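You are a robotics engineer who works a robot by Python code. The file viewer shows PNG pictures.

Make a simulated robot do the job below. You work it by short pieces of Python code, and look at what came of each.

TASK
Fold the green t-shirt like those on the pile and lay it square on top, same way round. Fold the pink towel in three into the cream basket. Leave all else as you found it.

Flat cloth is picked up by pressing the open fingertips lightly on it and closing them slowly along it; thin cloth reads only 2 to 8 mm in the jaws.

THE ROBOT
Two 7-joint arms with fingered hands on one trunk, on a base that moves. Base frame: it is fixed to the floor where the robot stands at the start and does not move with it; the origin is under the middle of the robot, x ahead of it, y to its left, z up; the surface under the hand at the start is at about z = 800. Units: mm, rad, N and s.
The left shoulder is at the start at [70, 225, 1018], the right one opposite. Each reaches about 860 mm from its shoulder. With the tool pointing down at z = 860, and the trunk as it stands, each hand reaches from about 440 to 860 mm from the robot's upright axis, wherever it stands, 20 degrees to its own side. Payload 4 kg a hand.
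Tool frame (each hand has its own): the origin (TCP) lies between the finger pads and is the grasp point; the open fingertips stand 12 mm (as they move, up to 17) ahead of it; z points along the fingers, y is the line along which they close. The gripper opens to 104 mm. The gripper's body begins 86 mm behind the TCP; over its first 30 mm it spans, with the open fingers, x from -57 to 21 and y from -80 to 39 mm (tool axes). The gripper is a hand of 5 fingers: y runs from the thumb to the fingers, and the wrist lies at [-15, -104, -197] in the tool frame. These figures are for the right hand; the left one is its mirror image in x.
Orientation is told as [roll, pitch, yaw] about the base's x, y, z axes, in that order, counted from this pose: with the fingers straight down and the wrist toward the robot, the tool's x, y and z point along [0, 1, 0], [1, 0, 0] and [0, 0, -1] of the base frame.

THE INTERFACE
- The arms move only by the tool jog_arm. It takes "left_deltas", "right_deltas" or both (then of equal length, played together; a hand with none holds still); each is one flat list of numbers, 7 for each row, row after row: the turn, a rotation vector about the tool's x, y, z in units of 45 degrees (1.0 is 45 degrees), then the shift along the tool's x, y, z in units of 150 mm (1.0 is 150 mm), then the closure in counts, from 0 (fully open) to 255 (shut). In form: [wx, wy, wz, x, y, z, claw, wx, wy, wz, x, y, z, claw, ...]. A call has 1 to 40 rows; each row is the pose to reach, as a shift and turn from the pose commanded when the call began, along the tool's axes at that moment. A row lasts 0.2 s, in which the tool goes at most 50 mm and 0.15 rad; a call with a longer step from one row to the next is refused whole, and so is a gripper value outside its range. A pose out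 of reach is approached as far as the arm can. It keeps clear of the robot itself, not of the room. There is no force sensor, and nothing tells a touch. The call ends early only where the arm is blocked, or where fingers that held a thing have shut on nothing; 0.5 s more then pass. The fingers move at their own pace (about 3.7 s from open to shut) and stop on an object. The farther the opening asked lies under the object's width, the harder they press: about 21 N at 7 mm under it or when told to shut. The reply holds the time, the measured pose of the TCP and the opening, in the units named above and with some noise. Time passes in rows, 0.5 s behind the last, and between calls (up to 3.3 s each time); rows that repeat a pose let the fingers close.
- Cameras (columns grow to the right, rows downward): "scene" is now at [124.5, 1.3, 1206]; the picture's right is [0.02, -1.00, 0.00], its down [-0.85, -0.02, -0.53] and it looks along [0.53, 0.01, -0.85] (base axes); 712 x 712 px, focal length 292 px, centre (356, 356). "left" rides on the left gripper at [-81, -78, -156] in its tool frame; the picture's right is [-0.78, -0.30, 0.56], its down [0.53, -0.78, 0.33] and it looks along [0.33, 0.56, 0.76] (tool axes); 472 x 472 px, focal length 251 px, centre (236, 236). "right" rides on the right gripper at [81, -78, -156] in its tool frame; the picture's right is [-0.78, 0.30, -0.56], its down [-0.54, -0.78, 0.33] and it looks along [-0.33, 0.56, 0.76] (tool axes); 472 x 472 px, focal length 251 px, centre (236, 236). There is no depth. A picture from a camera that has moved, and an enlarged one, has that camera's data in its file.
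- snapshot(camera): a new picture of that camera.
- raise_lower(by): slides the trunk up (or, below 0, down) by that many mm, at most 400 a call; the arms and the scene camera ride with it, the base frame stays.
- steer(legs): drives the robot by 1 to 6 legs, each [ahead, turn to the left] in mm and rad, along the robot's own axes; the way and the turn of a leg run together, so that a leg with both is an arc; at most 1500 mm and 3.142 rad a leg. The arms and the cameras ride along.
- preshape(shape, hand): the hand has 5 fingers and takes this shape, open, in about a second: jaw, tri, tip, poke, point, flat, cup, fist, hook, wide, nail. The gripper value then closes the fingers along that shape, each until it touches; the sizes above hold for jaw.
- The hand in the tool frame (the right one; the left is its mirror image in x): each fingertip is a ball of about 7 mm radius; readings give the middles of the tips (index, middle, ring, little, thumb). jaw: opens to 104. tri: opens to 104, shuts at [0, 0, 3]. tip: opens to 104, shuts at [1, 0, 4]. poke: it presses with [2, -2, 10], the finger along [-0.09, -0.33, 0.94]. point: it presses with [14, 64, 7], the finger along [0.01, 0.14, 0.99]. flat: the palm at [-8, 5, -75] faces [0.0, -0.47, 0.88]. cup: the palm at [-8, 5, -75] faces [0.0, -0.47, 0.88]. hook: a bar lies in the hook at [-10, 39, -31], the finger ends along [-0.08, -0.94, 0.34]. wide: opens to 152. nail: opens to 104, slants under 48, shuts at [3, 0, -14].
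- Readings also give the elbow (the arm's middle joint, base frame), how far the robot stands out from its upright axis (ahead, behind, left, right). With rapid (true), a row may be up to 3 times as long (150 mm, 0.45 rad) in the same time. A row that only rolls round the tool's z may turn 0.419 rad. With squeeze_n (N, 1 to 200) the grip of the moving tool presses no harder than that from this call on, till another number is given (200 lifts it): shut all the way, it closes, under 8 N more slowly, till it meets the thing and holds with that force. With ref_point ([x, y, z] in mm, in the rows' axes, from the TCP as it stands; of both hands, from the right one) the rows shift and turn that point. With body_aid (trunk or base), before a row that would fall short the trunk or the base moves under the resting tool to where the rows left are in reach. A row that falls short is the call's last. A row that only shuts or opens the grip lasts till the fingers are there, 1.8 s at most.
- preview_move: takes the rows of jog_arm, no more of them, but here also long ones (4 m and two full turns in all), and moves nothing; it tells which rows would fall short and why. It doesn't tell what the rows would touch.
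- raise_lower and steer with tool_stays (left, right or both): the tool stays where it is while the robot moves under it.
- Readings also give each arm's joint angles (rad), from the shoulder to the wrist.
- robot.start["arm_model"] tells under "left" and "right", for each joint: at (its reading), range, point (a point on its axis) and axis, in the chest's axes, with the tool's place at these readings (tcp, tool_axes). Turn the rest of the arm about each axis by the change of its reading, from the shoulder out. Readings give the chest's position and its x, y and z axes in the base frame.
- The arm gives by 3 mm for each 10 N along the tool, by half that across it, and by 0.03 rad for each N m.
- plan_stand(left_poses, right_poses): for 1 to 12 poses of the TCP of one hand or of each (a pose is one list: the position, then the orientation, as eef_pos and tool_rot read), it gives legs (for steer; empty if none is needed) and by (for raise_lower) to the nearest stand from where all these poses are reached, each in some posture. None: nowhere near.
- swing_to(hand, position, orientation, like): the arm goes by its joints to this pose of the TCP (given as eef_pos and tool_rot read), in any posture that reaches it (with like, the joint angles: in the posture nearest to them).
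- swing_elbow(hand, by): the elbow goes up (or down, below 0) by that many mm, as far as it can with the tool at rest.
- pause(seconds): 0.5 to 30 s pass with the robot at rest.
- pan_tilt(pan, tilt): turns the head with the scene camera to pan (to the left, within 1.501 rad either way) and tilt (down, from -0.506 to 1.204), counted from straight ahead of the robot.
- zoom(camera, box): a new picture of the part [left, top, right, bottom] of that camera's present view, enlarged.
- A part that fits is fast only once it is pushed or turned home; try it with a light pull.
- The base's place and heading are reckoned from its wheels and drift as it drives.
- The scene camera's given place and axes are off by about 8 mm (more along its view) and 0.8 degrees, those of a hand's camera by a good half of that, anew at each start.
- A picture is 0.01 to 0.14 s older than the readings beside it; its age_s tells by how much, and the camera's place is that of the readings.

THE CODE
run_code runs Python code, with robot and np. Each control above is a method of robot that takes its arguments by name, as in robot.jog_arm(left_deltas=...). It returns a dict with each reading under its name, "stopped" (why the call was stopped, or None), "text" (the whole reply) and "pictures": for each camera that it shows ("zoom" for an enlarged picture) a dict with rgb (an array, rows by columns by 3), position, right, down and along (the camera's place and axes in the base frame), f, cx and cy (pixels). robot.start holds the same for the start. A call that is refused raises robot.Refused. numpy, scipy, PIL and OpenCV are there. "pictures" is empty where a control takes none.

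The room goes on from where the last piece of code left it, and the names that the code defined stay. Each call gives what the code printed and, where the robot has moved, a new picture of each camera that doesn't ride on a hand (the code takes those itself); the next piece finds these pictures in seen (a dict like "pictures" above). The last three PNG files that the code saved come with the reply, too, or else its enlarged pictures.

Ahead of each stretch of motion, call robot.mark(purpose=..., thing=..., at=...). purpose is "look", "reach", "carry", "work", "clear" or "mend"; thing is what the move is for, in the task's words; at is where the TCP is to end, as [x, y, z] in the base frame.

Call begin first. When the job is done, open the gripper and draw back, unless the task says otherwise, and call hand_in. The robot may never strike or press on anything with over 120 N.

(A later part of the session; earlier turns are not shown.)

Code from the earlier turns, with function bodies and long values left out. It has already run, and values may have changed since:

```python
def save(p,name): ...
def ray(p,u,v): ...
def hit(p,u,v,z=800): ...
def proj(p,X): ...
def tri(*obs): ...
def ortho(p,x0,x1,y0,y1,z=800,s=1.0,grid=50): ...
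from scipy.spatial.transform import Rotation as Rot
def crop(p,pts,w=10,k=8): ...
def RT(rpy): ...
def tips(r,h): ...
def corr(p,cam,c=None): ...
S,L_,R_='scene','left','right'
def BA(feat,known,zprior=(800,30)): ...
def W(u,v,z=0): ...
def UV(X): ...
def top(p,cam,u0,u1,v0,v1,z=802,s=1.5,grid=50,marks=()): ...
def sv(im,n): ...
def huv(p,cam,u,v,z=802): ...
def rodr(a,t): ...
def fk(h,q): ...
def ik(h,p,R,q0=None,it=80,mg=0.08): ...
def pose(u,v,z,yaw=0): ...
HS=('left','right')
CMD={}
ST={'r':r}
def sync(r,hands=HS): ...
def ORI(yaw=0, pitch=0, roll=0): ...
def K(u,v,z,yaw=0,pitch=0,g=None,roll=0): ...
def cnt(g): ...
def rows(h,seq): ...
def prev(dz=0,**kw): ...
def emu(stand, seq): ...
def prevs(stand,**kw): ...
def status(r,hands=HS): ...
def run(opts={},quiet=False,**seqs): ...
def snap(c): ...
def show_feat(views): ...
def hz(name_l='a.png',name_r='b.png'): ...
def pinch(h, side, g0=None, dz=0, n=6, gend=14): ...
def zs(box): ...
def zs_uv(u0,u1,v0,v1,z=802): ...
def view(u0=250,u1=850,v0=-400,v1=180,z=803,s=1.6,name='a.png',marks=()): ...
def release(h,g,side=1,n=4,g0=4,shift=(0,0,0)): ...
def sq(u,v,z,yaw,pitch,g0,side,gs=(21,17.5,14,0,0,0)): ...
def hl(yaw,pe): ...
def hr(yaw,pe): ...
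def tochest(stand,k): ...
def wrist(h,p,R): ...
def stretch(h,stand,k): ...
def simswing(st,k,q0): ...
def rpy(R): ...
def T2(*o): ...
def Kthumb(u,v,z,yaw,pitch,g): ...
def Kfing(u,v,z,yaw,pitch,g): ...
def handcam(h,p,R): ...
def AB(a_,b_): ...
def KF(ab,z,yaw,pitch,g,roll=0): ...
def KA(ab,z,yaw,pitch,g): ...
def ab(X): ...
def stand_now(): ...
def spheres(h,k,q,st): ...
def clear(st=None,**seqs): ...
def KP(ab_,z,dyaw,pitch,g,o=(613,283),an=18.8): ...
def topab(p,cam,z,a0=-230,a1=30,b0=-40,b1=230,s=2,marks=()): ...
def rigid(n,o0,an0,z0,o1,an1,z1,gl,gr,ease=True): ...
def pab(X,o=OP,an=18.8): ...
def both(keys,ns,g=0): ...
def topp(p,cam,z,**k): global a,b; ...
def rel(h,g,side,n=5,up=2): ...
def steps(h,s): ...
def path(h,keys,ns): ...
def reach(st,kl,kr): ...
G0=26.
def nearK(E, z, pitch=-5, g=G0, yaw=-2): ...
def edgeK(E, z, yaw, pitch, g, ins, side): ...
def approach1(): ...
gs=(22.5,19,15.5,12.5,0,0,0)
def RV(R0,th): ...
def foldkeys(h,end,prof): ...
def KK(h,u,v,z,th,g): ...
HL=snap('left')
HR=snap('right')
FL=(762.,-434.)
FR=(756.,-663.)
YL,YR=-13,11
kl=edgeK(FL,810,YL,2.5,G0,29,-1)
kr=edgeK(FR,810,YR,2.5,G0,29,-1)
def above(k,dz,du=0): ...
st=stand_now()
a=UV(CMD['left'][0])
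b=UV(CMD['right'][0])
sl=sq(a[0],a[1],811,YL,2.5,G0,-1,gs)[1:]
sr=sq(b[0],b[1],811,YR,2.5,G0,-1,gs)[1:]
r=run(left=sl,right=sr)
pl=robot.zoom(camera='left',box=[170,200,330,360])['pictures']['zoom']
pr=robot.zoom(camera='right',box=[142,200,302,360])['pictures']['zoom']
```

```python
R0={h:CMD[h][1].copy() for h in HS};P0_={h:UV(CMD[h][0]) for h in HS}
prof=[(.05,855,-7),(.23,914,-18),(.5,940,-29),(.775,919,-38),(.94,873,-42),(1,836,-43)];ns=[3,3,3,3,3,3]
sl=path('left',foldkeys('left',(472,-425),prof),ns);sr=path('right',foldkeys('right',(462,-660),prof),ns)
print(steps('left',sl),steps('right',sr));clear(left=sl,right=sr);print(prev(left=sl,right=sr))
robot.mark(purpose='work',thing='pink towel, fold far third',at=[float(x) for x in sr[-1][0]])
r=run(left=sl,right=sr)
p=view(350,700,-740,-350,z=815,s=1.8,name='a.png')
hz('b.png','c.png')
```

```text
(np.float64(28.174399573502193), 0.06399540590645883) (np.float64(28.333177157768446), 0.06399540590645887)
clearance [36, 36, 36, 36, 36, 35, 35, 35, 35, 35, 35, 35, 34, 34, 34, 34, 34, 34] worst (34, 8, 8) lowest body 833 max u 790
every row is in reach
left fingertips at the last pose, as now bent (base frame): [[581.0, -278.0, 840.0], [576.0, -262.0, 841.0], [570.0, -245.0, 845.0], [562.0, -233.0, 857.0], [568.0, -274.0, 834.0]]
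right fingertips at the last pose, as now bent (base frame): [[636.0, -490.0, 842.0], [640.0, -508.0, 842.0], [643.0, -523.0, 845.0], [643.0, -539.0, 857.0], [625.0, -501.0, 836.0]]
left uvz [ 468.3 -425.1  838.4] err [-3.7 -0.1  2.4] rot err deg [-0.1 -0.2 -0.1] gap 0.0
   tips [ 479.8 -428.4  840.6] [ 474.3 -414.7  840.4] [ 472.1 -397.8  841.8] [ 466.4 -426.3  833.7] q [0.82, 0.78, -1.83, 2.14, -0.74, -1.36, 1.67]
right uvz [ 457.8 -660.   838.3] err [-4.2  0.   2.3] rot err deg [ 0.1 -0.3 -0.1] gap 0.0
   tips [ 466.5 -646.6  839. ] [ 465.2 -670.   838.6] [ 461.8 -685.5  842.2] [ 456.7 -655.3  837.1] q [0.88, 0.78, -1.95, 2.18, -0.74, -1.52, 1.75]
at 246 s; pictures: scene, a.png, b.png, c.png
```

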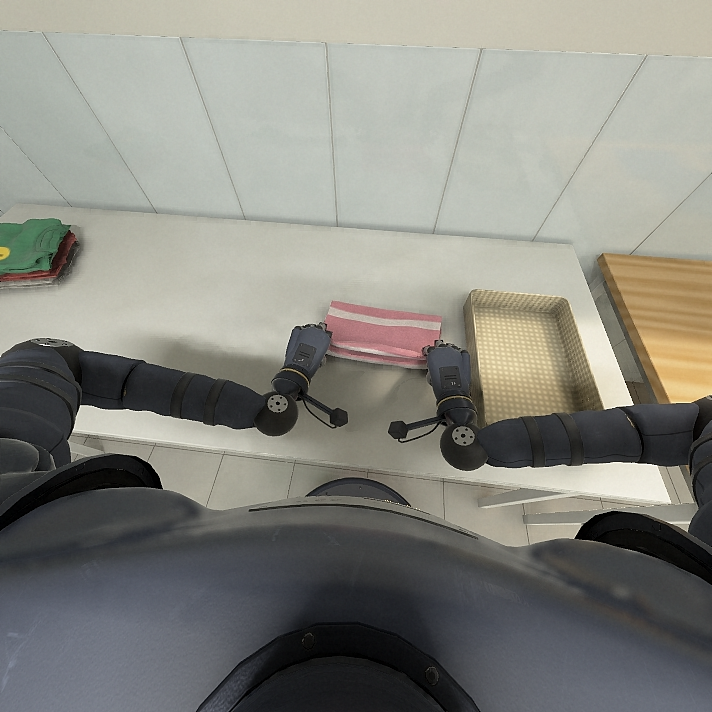

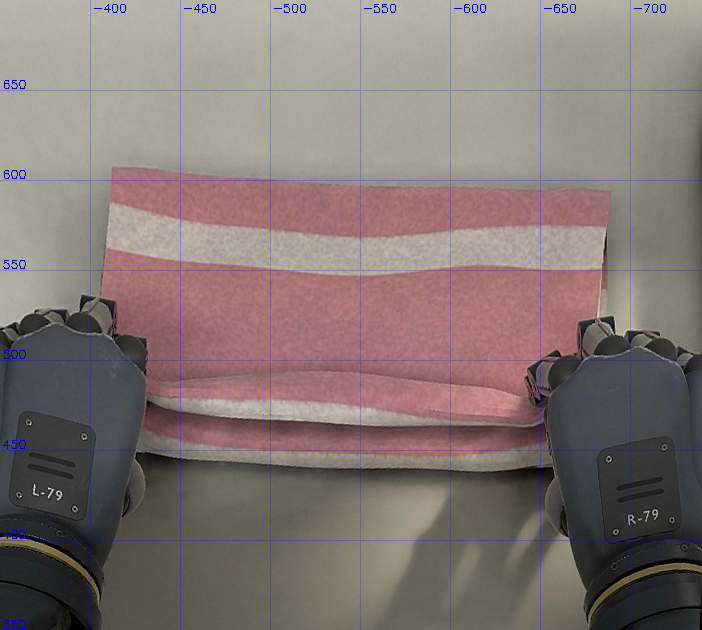

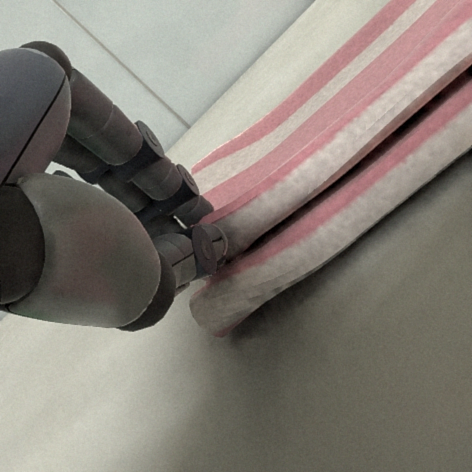

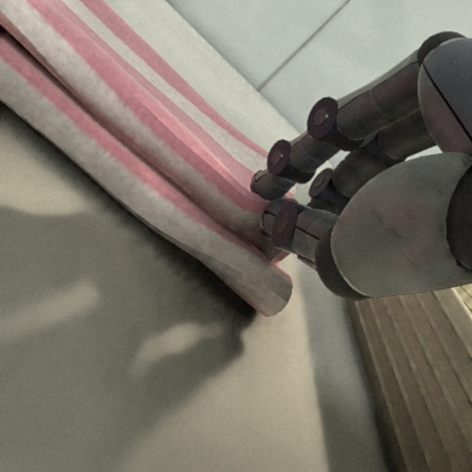

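```python
status(ST['r']);print(stand_now(),ST['r']['time_s'])
p=view(400,640,-720,-370,z=825,s=2.6,name='a.png')
pl=robot.zoom(camera='left',box=[190,200,350,360])['pictures']['zoom'];pr=robot.zoom(camera='right',box=[122,200,282,360])['pictures']['zoom']
sv(np.hstack([pl['rgb'],pr['rgb']]).astype(np.uint8),'b.png')
sv(np.hstack([snap('left')['rgb'],snap('right')['rgb']]).astype(np.uint8),'c.png')
```

```text
left uvz [ 468.3 -425.1  838.4] err [-3.7 -0.1  2.4] rot err deg [-0.1 -0.2 -0.1] gap 0.0
   tips [ 479.8 -428.4  840.6] [ 474.3 -414.7  840.4] [ 472.1 -397.8  841.8] [ 466.4 -426.3  833.7] q [0.82, 0.78, -1.83, 2.14, -0.74, -1.36, 1.67]
right uvz [ 457.8 -660.   838.3] err [-4.2  0.   2.3] rot err deg [ 0.1 -0.3 -0.1] gap 0.0
   tips [ 466.5 -646.6  839. ] [ 465.2 -670.   838.6] [ 461.8 -685.5  842.2] [ 456.7 -655.3  837.1] q [0.88, 0.78, -1.95, 2.18, -0.74, -1.52, 1.75]
(np.float64(10.940765138636579), np.float64(-545.0320354421207), np.float64(1.4054663261340161), 1199.1) 245.7
at 246 s; pictures: a.png, b.png, c.png
```

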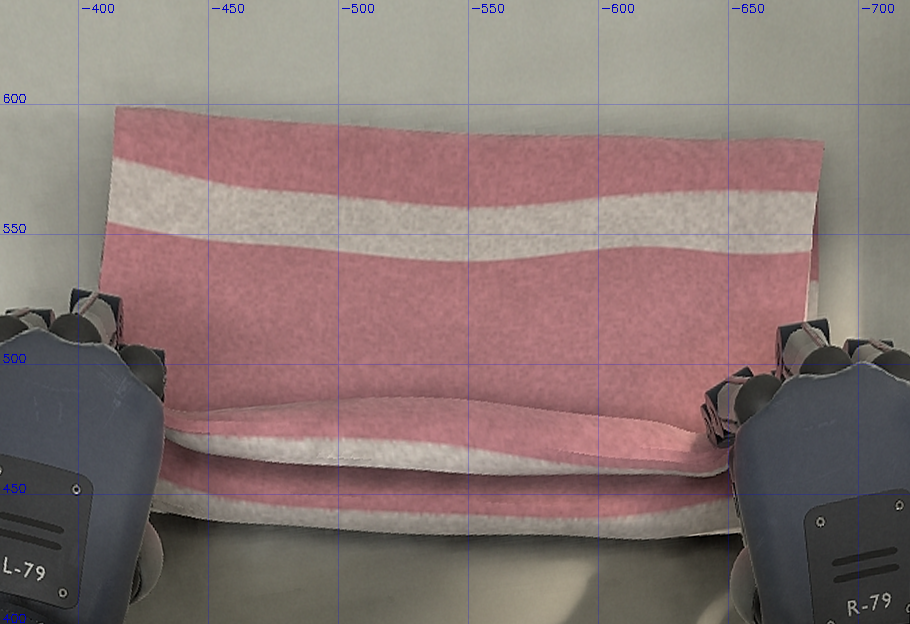

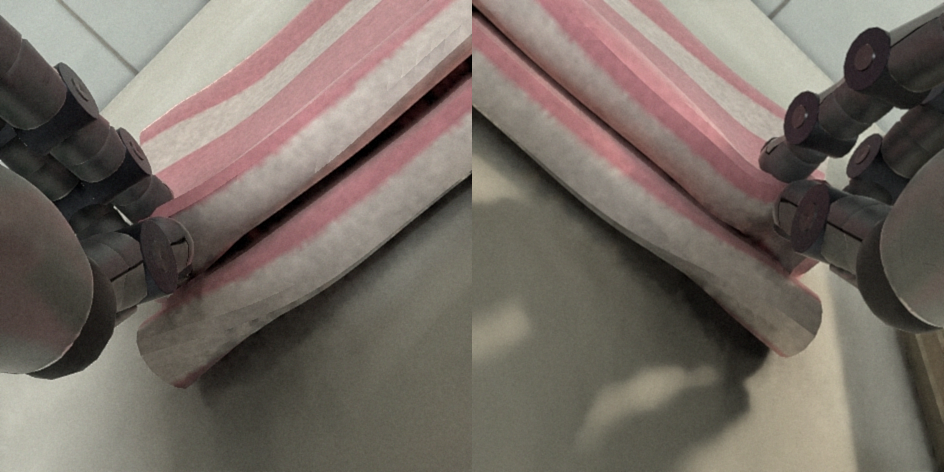

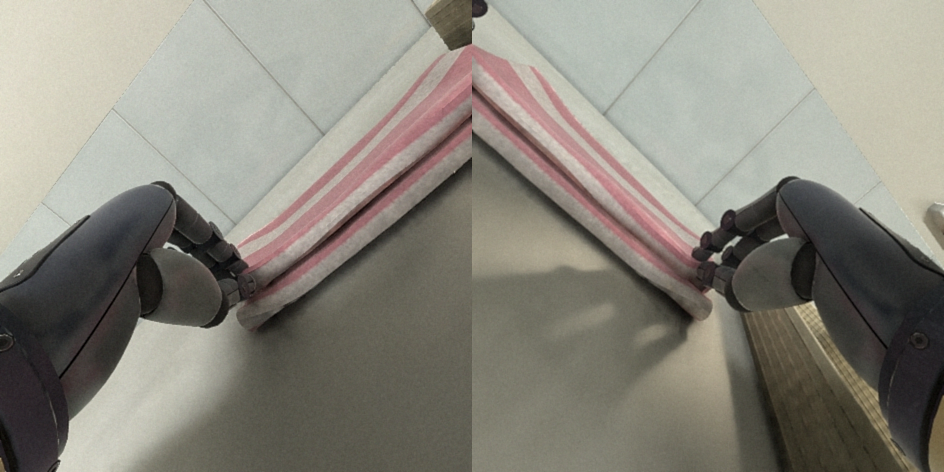

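```python
def KF(h,u,v,z,th,g):
    R=RV(R0[h],th);return [W(u,v,z)-R@np.array([0,max(g,3)/2+7,4]),R,g]
def out(h,du,v):
    s=path(h,[KF(h,480+du,v,840,-26,16.),KF(h,450+du,v,836,-20,18.),KF(h,421+du,v,840,-15,24.),KF(h,418+du,v,866,-12,32.)],[4,3,3,3])
    for k in s[:4]: k[2]=16.
    return s
sl=out('left',0,-427);sr=out('right',-10,-659)
print(steps('left',sl),steps('right',sr));clear(left=sl,right=sr)
robot.mark(purpose='work',thing='pink towel, lay the far third flat',at=[float(x) for x in sr[-1][0]])
r=run(left=sl,right=sr)
p=view(380,640,-720,-370,z=818,s=2.6,name='a.png')
sv(np.hstack([snap('left')['rgb'],snap('right')['rgb']]).astype(np.uint8),'c.png')
```

```text
(np.float64(12.302049636729281), 0.07417649320975926) (np.float64(12.308249682787434), 0.07417649320975904)
clearance [35, 35, 36, 37, 38, 38, 38, 38, 38, 39, 40, 40, 41] worst (35, 8, 8) lowest body 831 max u 502
Traceback (most recent call last):
  File "code127", line 10, in <module>
    r=run(left=sl,right=sr)
  File "code12", line 21, in run
    if 'fall short' in t and not opts.get('body_aid'): raise RuntimeError(t)
                                                       ^^^^^^^^^^^^^^^^^^^^^
RuntimeError: right hand would fall short: row 13 (row 13: joint 4 at its end (1 is at the shoulder); short by 5.0 mm and 0.0 rad; the last pose is in reach with the trunk moved by 50.0 mm; with body_aid the robot looks for a place from which the rows are in reach)
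left fingertips at the last pose, as now bent (base frame): [[508.0, -292.0, 864.0], [499.0, -280.0, 866.0], [493.0, -264.0, 869.0], [493.0, -249.0, 882.0], [493.0, -294.0, 865.0]]
right fingertips at the last pose, as now bent (base frame): [[560.0, -511.0, 865.0], [565.0, -534.0, 866.0], [568.0, -550.0, 870.0], [576.0, -564.0, 883.0], [553.0, -523.0, 867.0]]
at 246 s; pictures: scene
```

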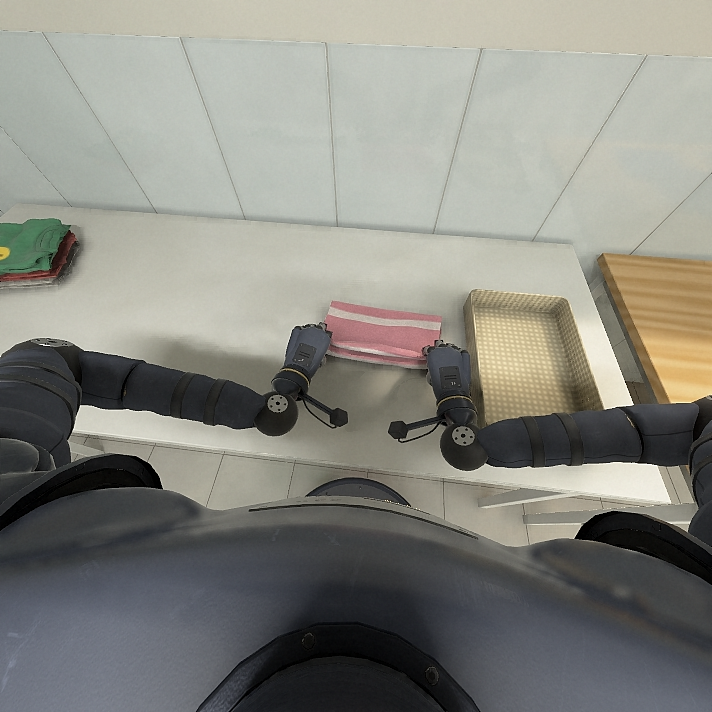

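```python
def out(h,du,v):
    s=path(h,[KF(h,480+du,v,840,-26,16.),KF(h,452+du,v,836,-20,18.),KF(h,428+du,v,840,-14,24.),KF(h,432+du,v,856,-10,32.)],[4,3,3,2])
    for k in s[:4]: k[2]=16.
    return s
sl=out('left',0,-427);sr=out('right',-10,-659)
robot.mark(purpose='work',thing='pink towel, lay the far third flat',at=[float(x) for x in sr[-1][0]])
r=run(left=sl,right=sr)
p=view(380,640,-720,-370,z=818,s=2.6,name='a.png')
sv(np.hstack([snap('left')['rgb'],snap('right')['rgb']]).astype(np.uint8),'c.png')
```

```text
left uvz [ 405.7 -422.   859.1] err [-3.5 -0.1  2. ] rot err deg [ 0.2 -0.4 -0.1] gap 31.5
   tips [ 427.  -433.4  857.8] [ 431.7 -415.6  859. ] [ 433.6 -400.8  862. ] [ 384.  -416.4  852.9] q [1.02, 0.86, -1.68, 2.41, 0.15, -1.39, 1.43]
right uvz [ 394.7 -663.3  859.6] err [-4.3  0.   2.6] rot err deg [ 0.3 -0.2  0. ] gap 31.1
   tips [ 416.7 -652.6  859.1] [ 419.7 -669.   860.1] [ 423.1 -686.8  863.1] [ 371.6 -668.3  853.7] q [1.06, 0.87, -1.78, 2.47, 0.11, -1.48, 1.57]
at 249 s; pictures: scene, a.png, c.png
```

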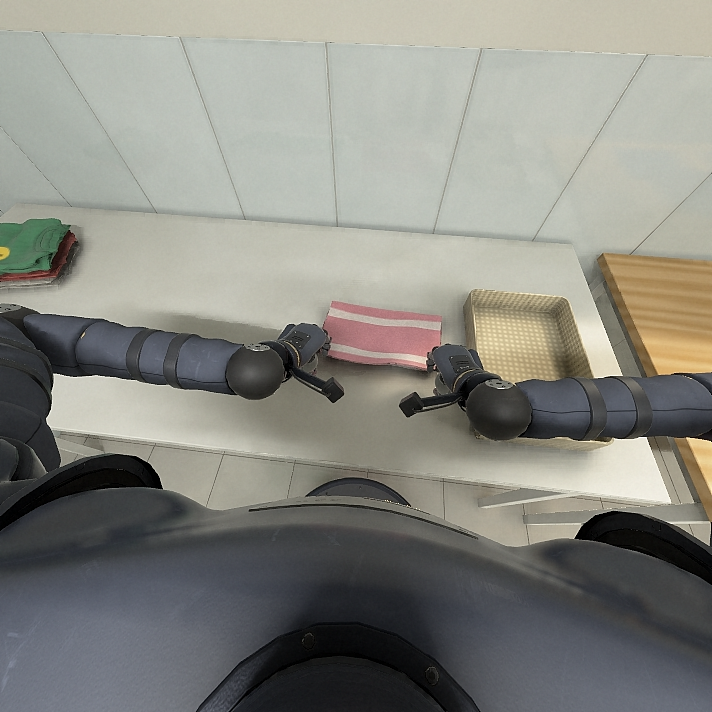

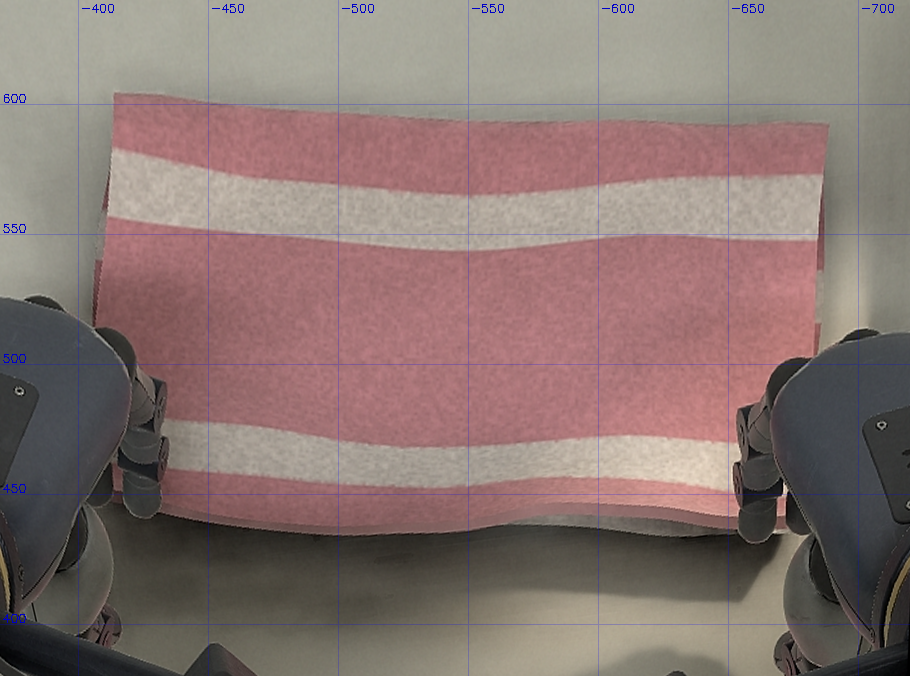

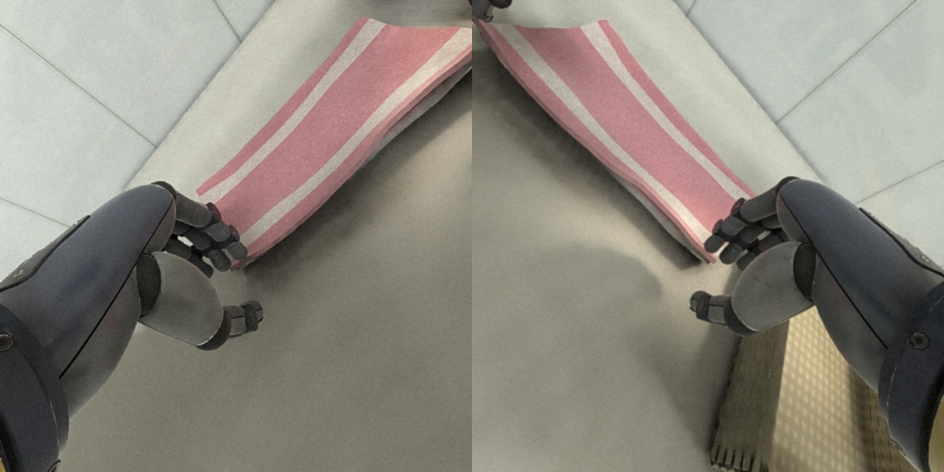

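```python
HL=snap('left');HR=snap('right')
ZL=robot.zoom(camera='left',box=[180,10,472,302])['pictures']['zoom'];ZR=robot.zoom(camera='right',box=[0,10,292,302])['pictures']['zoom']
PS=zs_uv(380,640,-720,-370,818)
ims=[]
for z in (816,824,832):
    ims.append(np.hstack([top(PS,S,400,620,-700,-390,z=z,s=1.3),top(ZL,L_,400,620,-700,-390,z=z,s=1.3),top(ZR,R_,400,620,-700,-390,z=z,s=1.3)]))
sv(np.vstack(ims),'a.png')
sv(np.hstack([ZL['rgb'],ZR['rgb']]).astype(np.uint8),'b.png')
view(280,700,-1020,-720,z=852,s=2,name='c.png');None
```

```text
at 249 s; pictures: a.png, b.png, c.png
```

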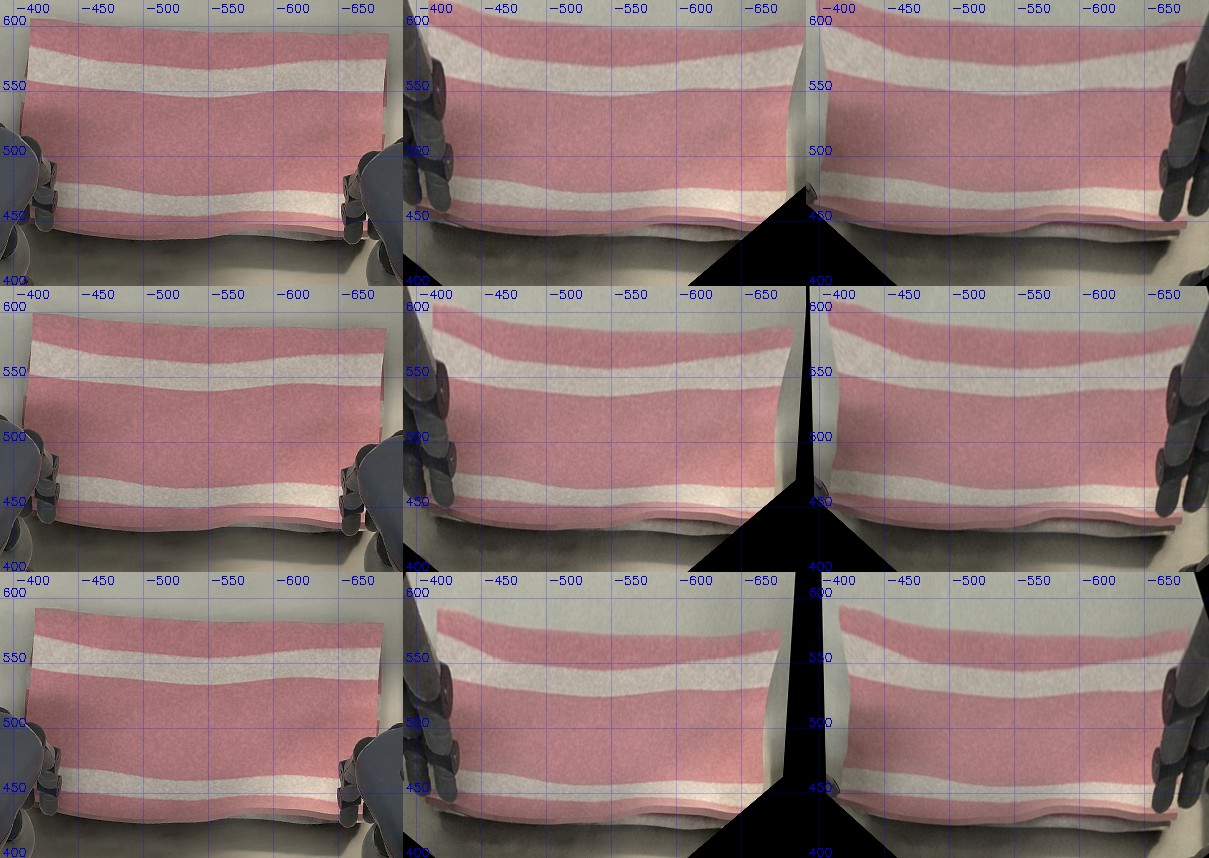

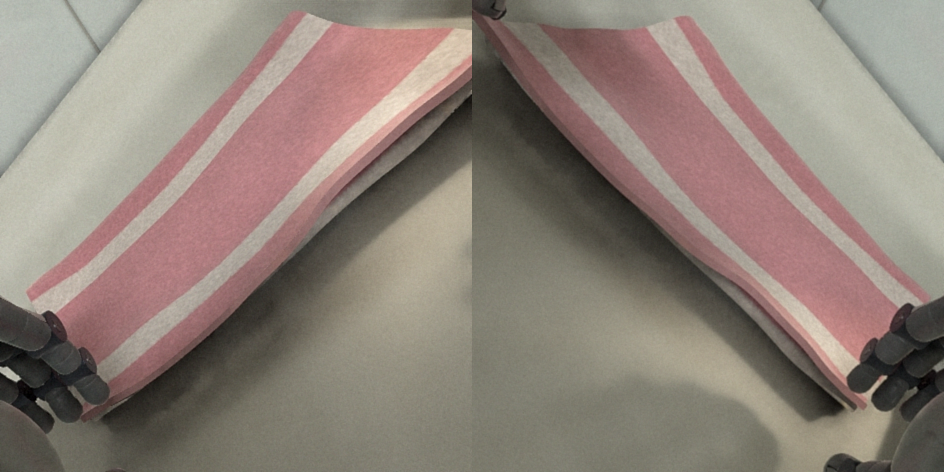

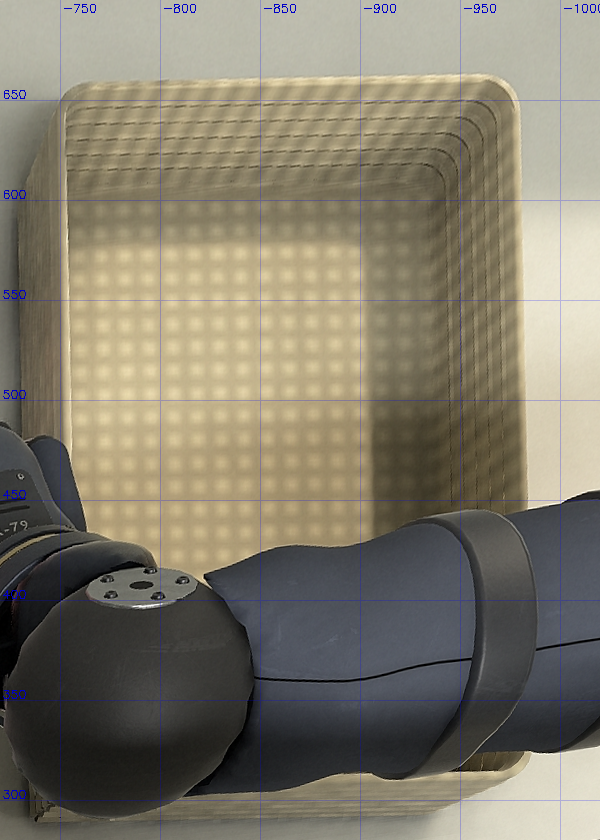

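```python
from scipy.optimize import brentq
def pinchK(F,zf,zt,yaw,g):
    # finger-tip centre at F (u,v), height zf; thumb-tip centre at height zt
    D=max(g,10)+14.5
    p=brentq(lambda p:-D*np.sin(p)-1.3*np.cos(p)-(zf-zt),-1.2,1.2)
    return Kfing(F[0],F[1],zf,yaw,np.degrees(p),max(g,10))[:2]+[g]
YL,YR=-22,18
GL=(484.,-440.);GR=(475.,-645.)
kl=pinchK(GL,817.5,806.5,YL,38);kr=pinchK(GR,817.5,806.5,YR,38)
for h,k in (('left',kl),('right',kr)):
    print(h,UV(k[0]),'thumb',UV(k[0]+k[1]@[0,-26.5,2.7]))
cl=[pinchK(GL,817.5-2*i/7,806.5,YL,g) for i,g in enumerate((34,30,26,22,18.5,15.5,12.5,0),0)]
cr=[pinchK(GR,817.5-2*i/7,806.5,YR,g) for i,g in enumerate((34,30,26,22,18.5,15.5,12.5,0),0)]
print(UV(cl[-1][0]),UV(cr[-1][0]),np.degrees(rpy(cl[-1][1])))
Dv=UV(cl[-1][0]-cr[-1][0]);print('span',Dv,np.linalg.norm(Dv))
def pair(uc,vc,z,ang,pitch,g=0.,half=109.,yi=20.):
    # packet held with its edge's middle at (uc,vc), turned by ang (deg, 0 = edge along v); pitch is about the held edge
    Rz=Rot.from_euler('z',np.radians(ang)).as_matrix();out=[]
    for s in (1,-1):
        R=Rz@RV(ORI(-s*yi,-22),pitch+22)
        out.append([W(uc,vc,z)+Rz@W(0,s*half,0),R,g])
    return out
for hd in (-35,-45,-55):
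    st=(-5,-535,hd,1199)
    ks=[pair(484,-930,1035,-90,-12),pair(484,-940,950,-90,-15),pair(484,-890,915,-90,-22),pair(484,-835,860,-90,-20),pair(484,-815,826,-90,-12)]
    print(hd,[[x[1:3] for x in reach(st,*k)] for k in ks]);print(reach(st,*ks[-1]))
    mid=pair(-5+595*np.cos(np.radians(hd)),-535+595*np.sin(np.radians(hd)),1035,hd,-12)
    print(prevs(st,left=[mid[0]]+[k[0] for k in ks],right=[mid[1]]+[k[1] for k in ks]))
```

```text
left [ 459.7 -430.2  815.3] thumb [ 436.4 -420.8  806.5]
right [ 450.1 -653.1  815.3] thumb [ 426.2 -660.9  806.5]
[ 472.3 -435.3  814.2] [ 463.  -648.9  814.2] [ -0.  -24.6  -5.3]
span [  9.3 213.6   0. ] 213.80027940017143
-35 [[(np.float64(0.4), 635), (np.float64(0.0), 381)], [(np.float64(0.8), 642), (np.float64(0.1), 391)], [(np.float64(0.0), 610), (np.float64(0.0), 405)], [(np.float64(0.0), 597), (np.float64(0.1), 430)], [(np.float64(0.2), 603), (np.float64(0.3), 437)]]
[('l', np.float64(0.2), 603, [1.55, 0.3, -2.53, 0.82, 0.36, 0.83, 1.32]), ('r', np.float64(0.3), 437, [1.11, 0.15, -1.76, 1.77, 0.37, -1.98, 2.25])]
every row is in reach
-45 [[(np.float64(0.0), 596), (np.float64(0.0), 421)], [(np.float64(0.2), 603), (np.float64(0.3), 430)], [(np.float64(0.3), 573), (np.float64(0.0), 440)], [(np.float64(0.2), 562), (np.float64(0.0), 462)], [(np.float64(0.1), 568), (np.float64(0.2), 468)]]
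[('l', np.float64(0.1), 568, [1.63, 0.6, -2.52, 1.08, 0.33, 0.71, 1.25]), ('r', np.float64(0.2), 468, [0.91, -0.01, -1.59, 1.63, 0.09, -1.94, 1.94])]
every row is in reach
-55 [[(np.float64(0.0), 560), (np.float64(0.4), 459)], [(np.float64(0.0), 567), (np.float64(0.1), 467)], [(np.float64(0.3), 540), (np.float64(0.0), 473)], [(np.float64(0.0), 533), (np.float64(0.0), 491)], [(np.float64(0.1), 539), (np.float64(0.0), 497)]]
[('l', np.float64(0.1), 539, [1.67, 0.92, -2.48, 1.27, 0.19, 0.62, 1.27]), ('r', np.float64(0.0), 497, [0.91, -0.18, -1.63, 1.49, 0.08, -1.84, 1.86])]
every row is in reach
at 249 s; pictures: scene
```

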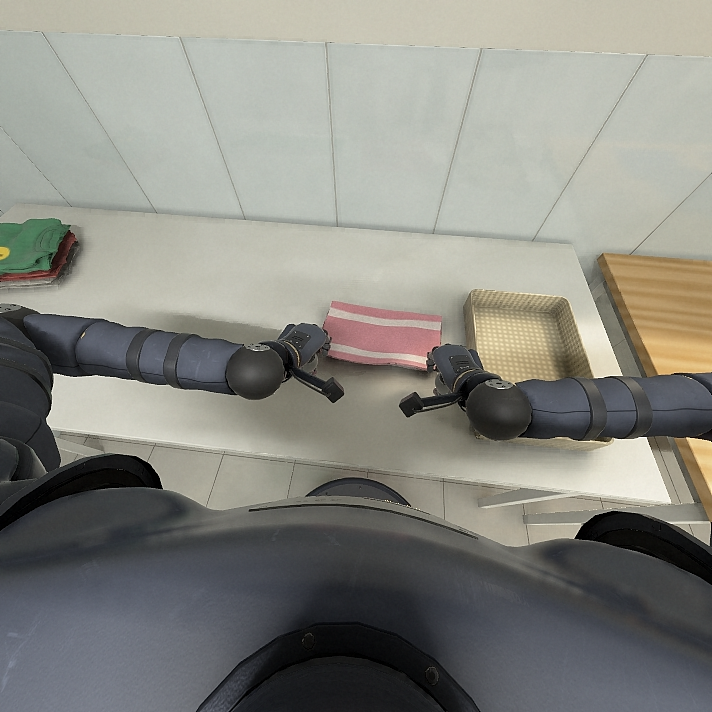

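```python
sync(ST['r'])
YL,YR=-22,25
GL=(484.,-441.);GR=(473.,-641.)
kl=pinchK(GL,817.5,806.5,YL,38);kr=pinchK(GR,817.5,806.5,YR,38)
sl=path('left',[above(kl,32,-6),kl],[3,4]);sr=path('right',[above(kr,32,-6),kr],[3,4])
for k in sl+sr: k[2]=38.
print(steps('left',sl),steps('right',sr));clear(left=sl,right=sr)
robot.mark(purpose='reach',thing='folded pink towel',at=[float(x) for x in kr[0]])
r=run(left=sl,right=sr)
hz()
```

```text
(np.float64(21.465318370990666), 0.06500618401697274) (np.float64(21.92831198370547), 0.0901735344224023)
clearance [59, 75, 97, 97, 97, 97, 97] worst (59, 8, 8) lowest body 821 max u 513
left uvz [ 459.2 -431.1  818.6] err [-0.5  0.   3.3] rot err deg [ 0.1 -0.  -0.1] gap 37.0
   tips [ 481.5 -447.1  821.2] [ 487.9 -430.7  820.9] [ 492.9 -415.7  824.6] [ 436.6 -421.3  809.3] q [0.98, 0.88, -1.7, 2.17, 0.02, -0.97, 1.38]
right uvz [ 448.4 -651.7  818.6] err [-0.8  0.3  3.3] rot err deg [-0.3 -0.1  0.1] gap 37.5
   tips [ 469.5 -634.9  820.7] [ 477.  -650.4  820. ] [ 483.8 -665.9  824.4] [ 426.1 -662.9  809.9] q [1.04, 0.93, -1.81, 2.22, -0.04, -0.97, 1.46]
at 250 s; pictures: scene, a.png, b.png
```

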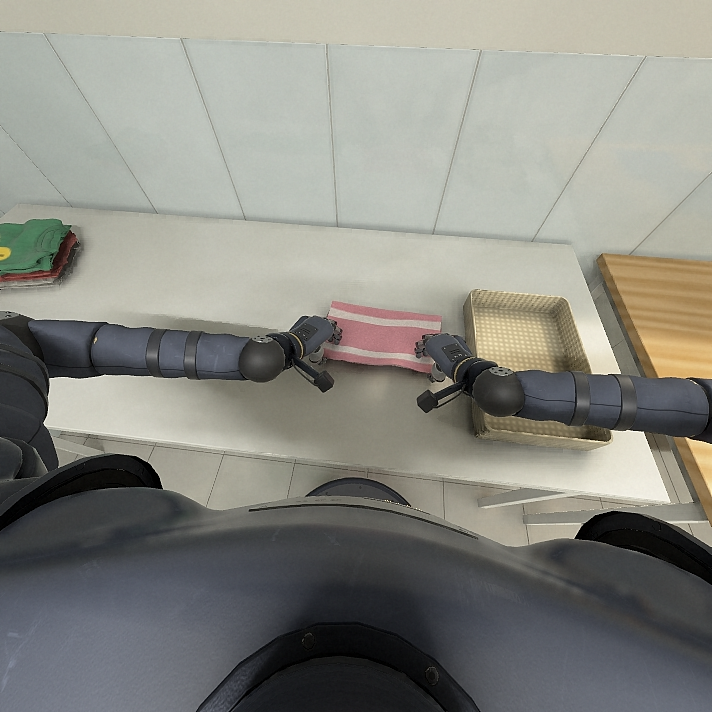

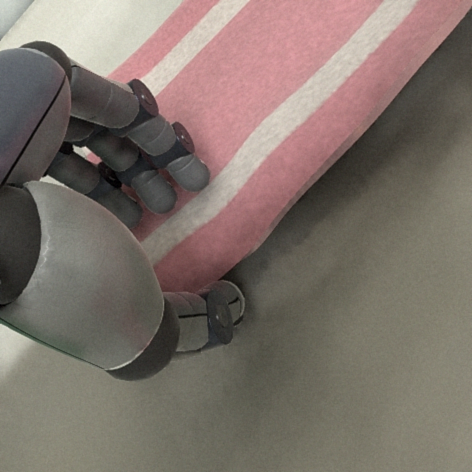

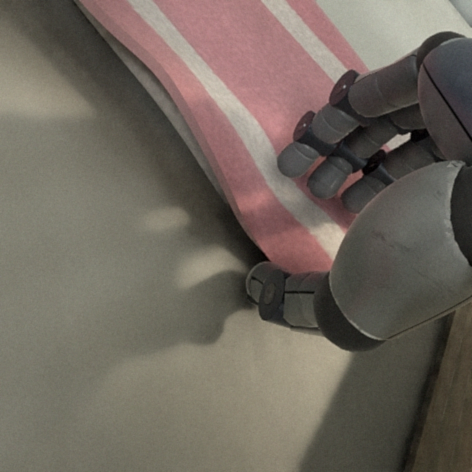

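```python
G=(34,30,26,22,18.5,15.5,12.5,0,0,0)
cl=[pinchK(GL,818-2*min(i,7)/7,807.5,YL,g) for i,g in enumerate(G)]
cr=[pinchK(GR,818-2*min(i,7)/7,807.5,YR,g) for i,g in enumerate(G)]
robot.mark(purpose='reach',thing='folded pink towel',at=[float(x) for x in cr[-1][0]])
r=run(left=cl,right=cr)
hz();view(380,640,-720,-370,z=818,s=2.6,name='c.png');None
```

```text
left uvz [ 471.3 -435.5  816.4] err [-1.   0.8  1.5] rot err deg [-0.1  0.2  0.1] gap 14.5
   tips [ 485.2 -447.6  819.5] [ 489.6 -431.8  818. ] [ 492.2 -413.3  819.5] [ 464.6 -436.6  813.8] q [0.85, 0.88, -1.66, 2.13, -0.29, -0.92, 1.51]
right uvz [ 460.6 -646.1  816.3] err [-1.   0.2  1.4] rot err deg [-0.3  0.1  0.2] gap 10.8
   tips [ 472.  -636.1  818.3] [ 475.7 -651.3  818.3] [ 481.5 -666.9  818.7] [ 457.5 -644.4  816.3] q [0.93, 0.94, -1.79, 2.18, -0.36, -0.94, 1.61]
at 253 s; pictures: scene, a.png, b.png, c.png
```

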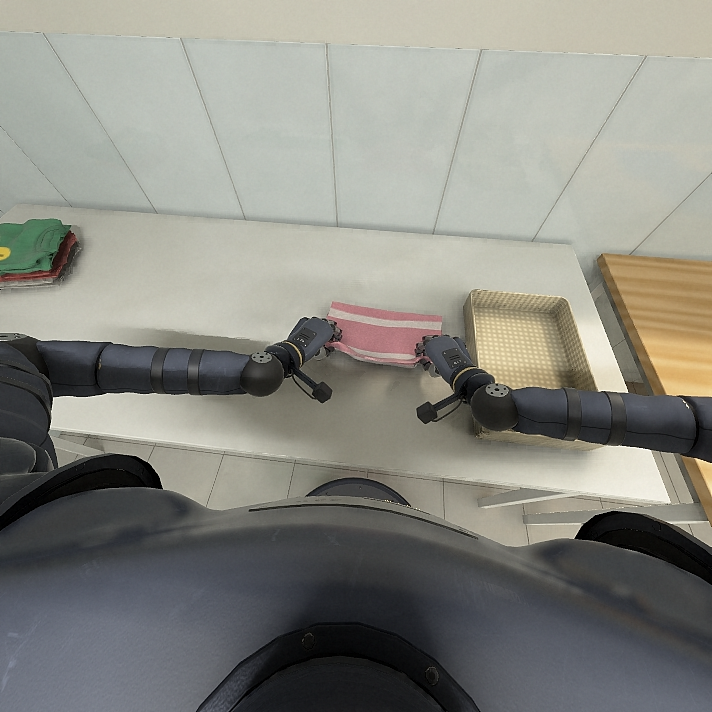

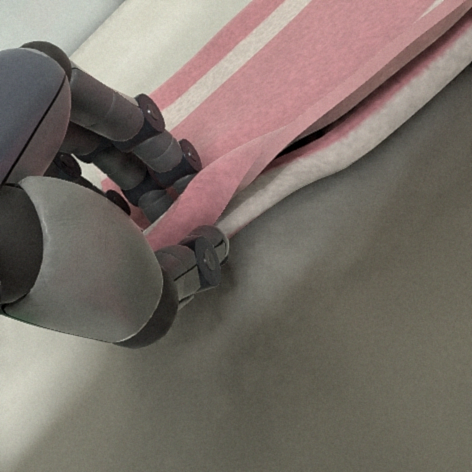

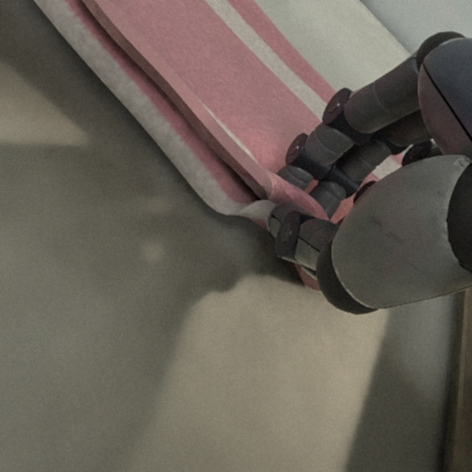

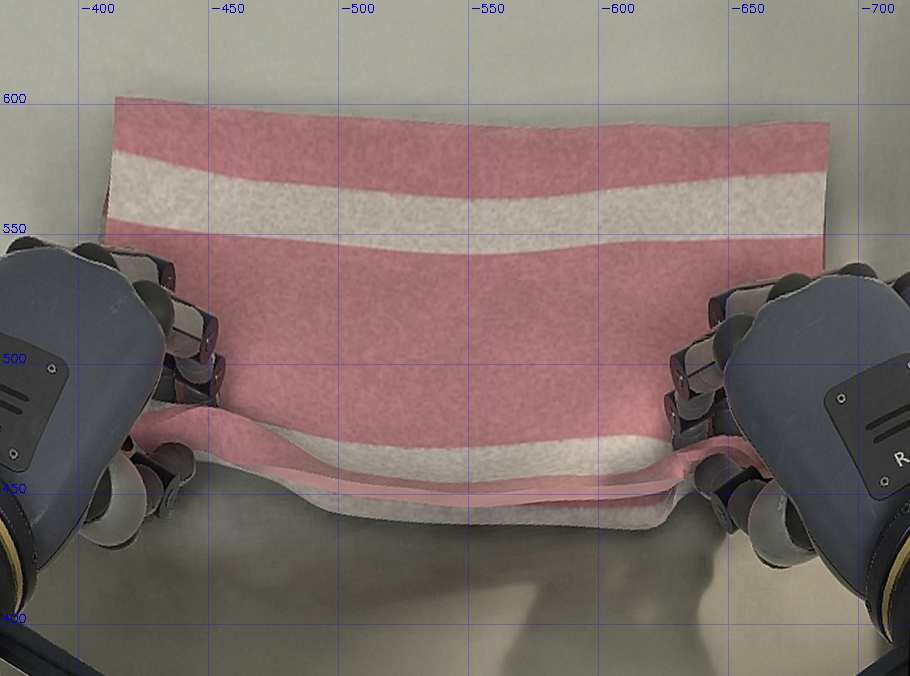

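```python
R0={h:CMD[h][1].copy() for h in HS};P0_={h:UV(CMD[h][0]) for h in HS};print(P0_)
def LK(h,du,z,th,sp): 
    a=P0_[h];return [W(a[0]+du,a[1]+(sp if h=='left' else -sp),z),RV(R0[h],th),0.]
sl=path('left',[LK('left',4,838,0,2),LK('left',18,876,2,4)],[3,3]);sr=path('right',[LK('right',4,838,0,2),LK('right',18,876,2,4)],[3,3])
robot.mark(purpose='carry',thing='folded pink towel',at=[float(x) for x in sr[-1][0]])
r=run(left=sl,right=sr)
sv(np.hstack([snap('left')['rgb'],snap('right')['rgb']]).astype(np.uint8),'a.png')
save(zs([290,270,480,420]),'b.png')
```

```text
{'left': array([ 472.3, -436.3,  814.9]), 'right': array([ 461.6, -646.3,  814.9])}
left uvz [ 490.2 -432.4  875.7] err [-0.1 -0.1 -0.3] rot err deg [-0.2 -0.1  0.1] gap 13.8
   tips [ 504.2 -444.5  878.4] [ 508.6 -428.7  876.8] [ 510.2 -410.   879.6] [ 483.4 -433.5  873.3] q [1.03, 0.92, -1.63, 2.22, -0.02, -0.94, 1.41]
right uvz [ 480.8 -650.2  875.2] err [ 1.3  0.1 -0.8] rot err deg [-0.1 -0.2  0. ] gap 9.2
   tips [ 489.6 -638.1  876.4] [ 495.  -655.3  876.1] [ 497.8 -673.7  877.8] [ 477.8 -648.5  875.3] q [1.12, 0.99, -1.77, 2.27, -0.08, -0.93, 1.5]
at 255 s; pictures: scene, a.png, b.png
```

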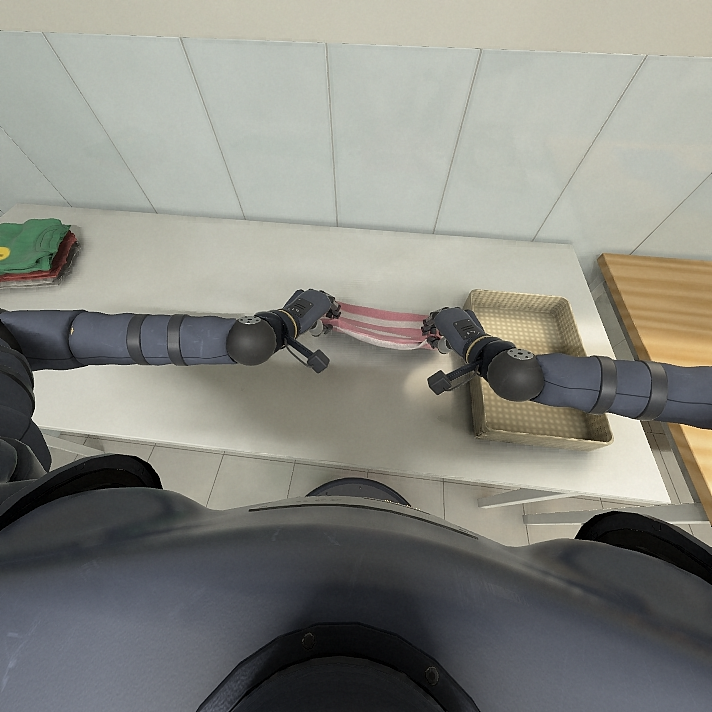

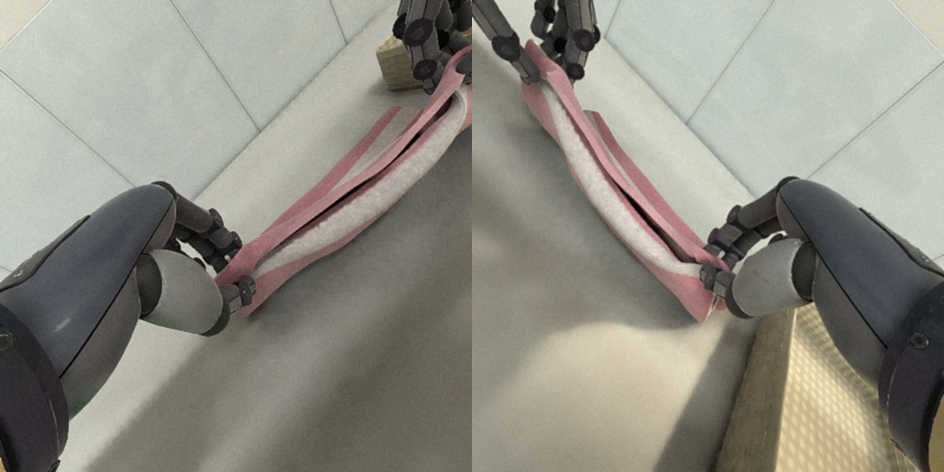

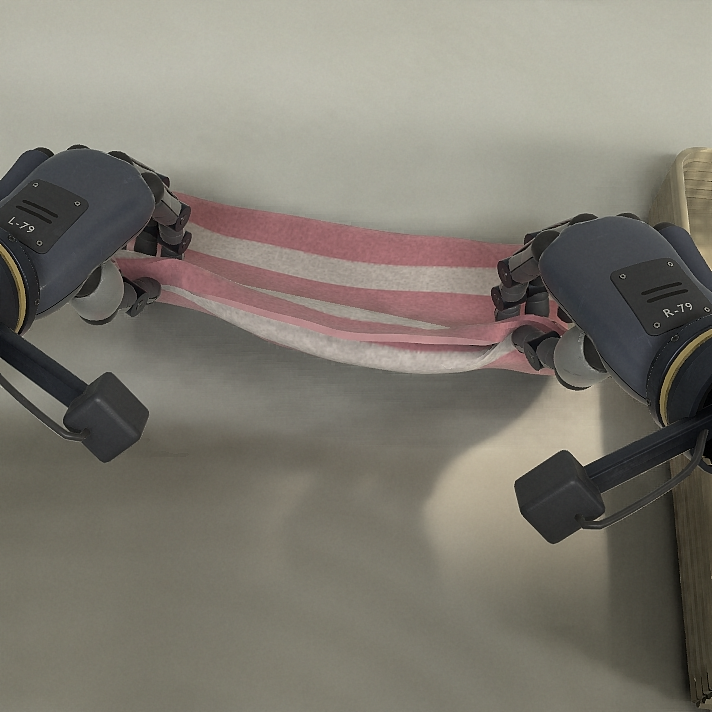

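```python
sl=path('left',[LK('left',62,935,6,5),LK('left',104,985,9,5),LK('left',118,1035,10,5)],[3,3,3]);sr=path('right',[LK('right',62,935,6,5),LK('right',104,985,9,5),LK('right',118,1035,10,5)],[3,3,3])
print(steps('left',sl),steps('right',sr));clear(left=sl,right=sr)
robot.mark(purpose='carry',thing='folded pink towel to the cream basket',at=[float(x) for x in sr[-1][0]])
r=run(left=sl,right=sr)
HL=snap('left');HR=snap('right')
sv(np.hstack([HL['rgb'],HR['rgb']]).astype(np.uint8),'a.png')
save(zs([270,130,510,370]),'b.png')
```

```text
(np.float64(27.597666255603645), 0.02327105669325782) (np.float64(27.59764647560924), 0.023271056693257755)
clearance [113, 114, 114, 115, 115, 114, 114, 114, 114] worst (113, 8, 8) lowest body 899 max u 632
left uvz [ 591.  -431.  1034.2] err [ 0.7  0.3 -0.8] rot err deg [-0.   0.3 -0.1] gap 12.2
   tips [ 605.1 -443.2 1034.8] [ 609.  -426.2 1033.6] [ 609.8 -408.1 1033.7] [ 582.9 -431.3 1031.2] q [1.57, 0.83, -1.57, 1.96, 0.92, -0.92, 0.98]
right uvz [ 580.4 -650.9 1034.3] err [ 0.8  0.4 -0.7] rot err deg [-0.1 -0.2  0.2] gap 6.2
   tips [ 589.2 -638.8 1034.2] [ 594.1 -657.7 1032.7] [ 596.8 -674.5 1033.9] [ 578.3 -648.9 1033.6] q [1.67, 0.92, -1.69, 2.04, 0.91, -0.86, 1.04]
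at 258 s; pictures: scene, a.png, b.png
```

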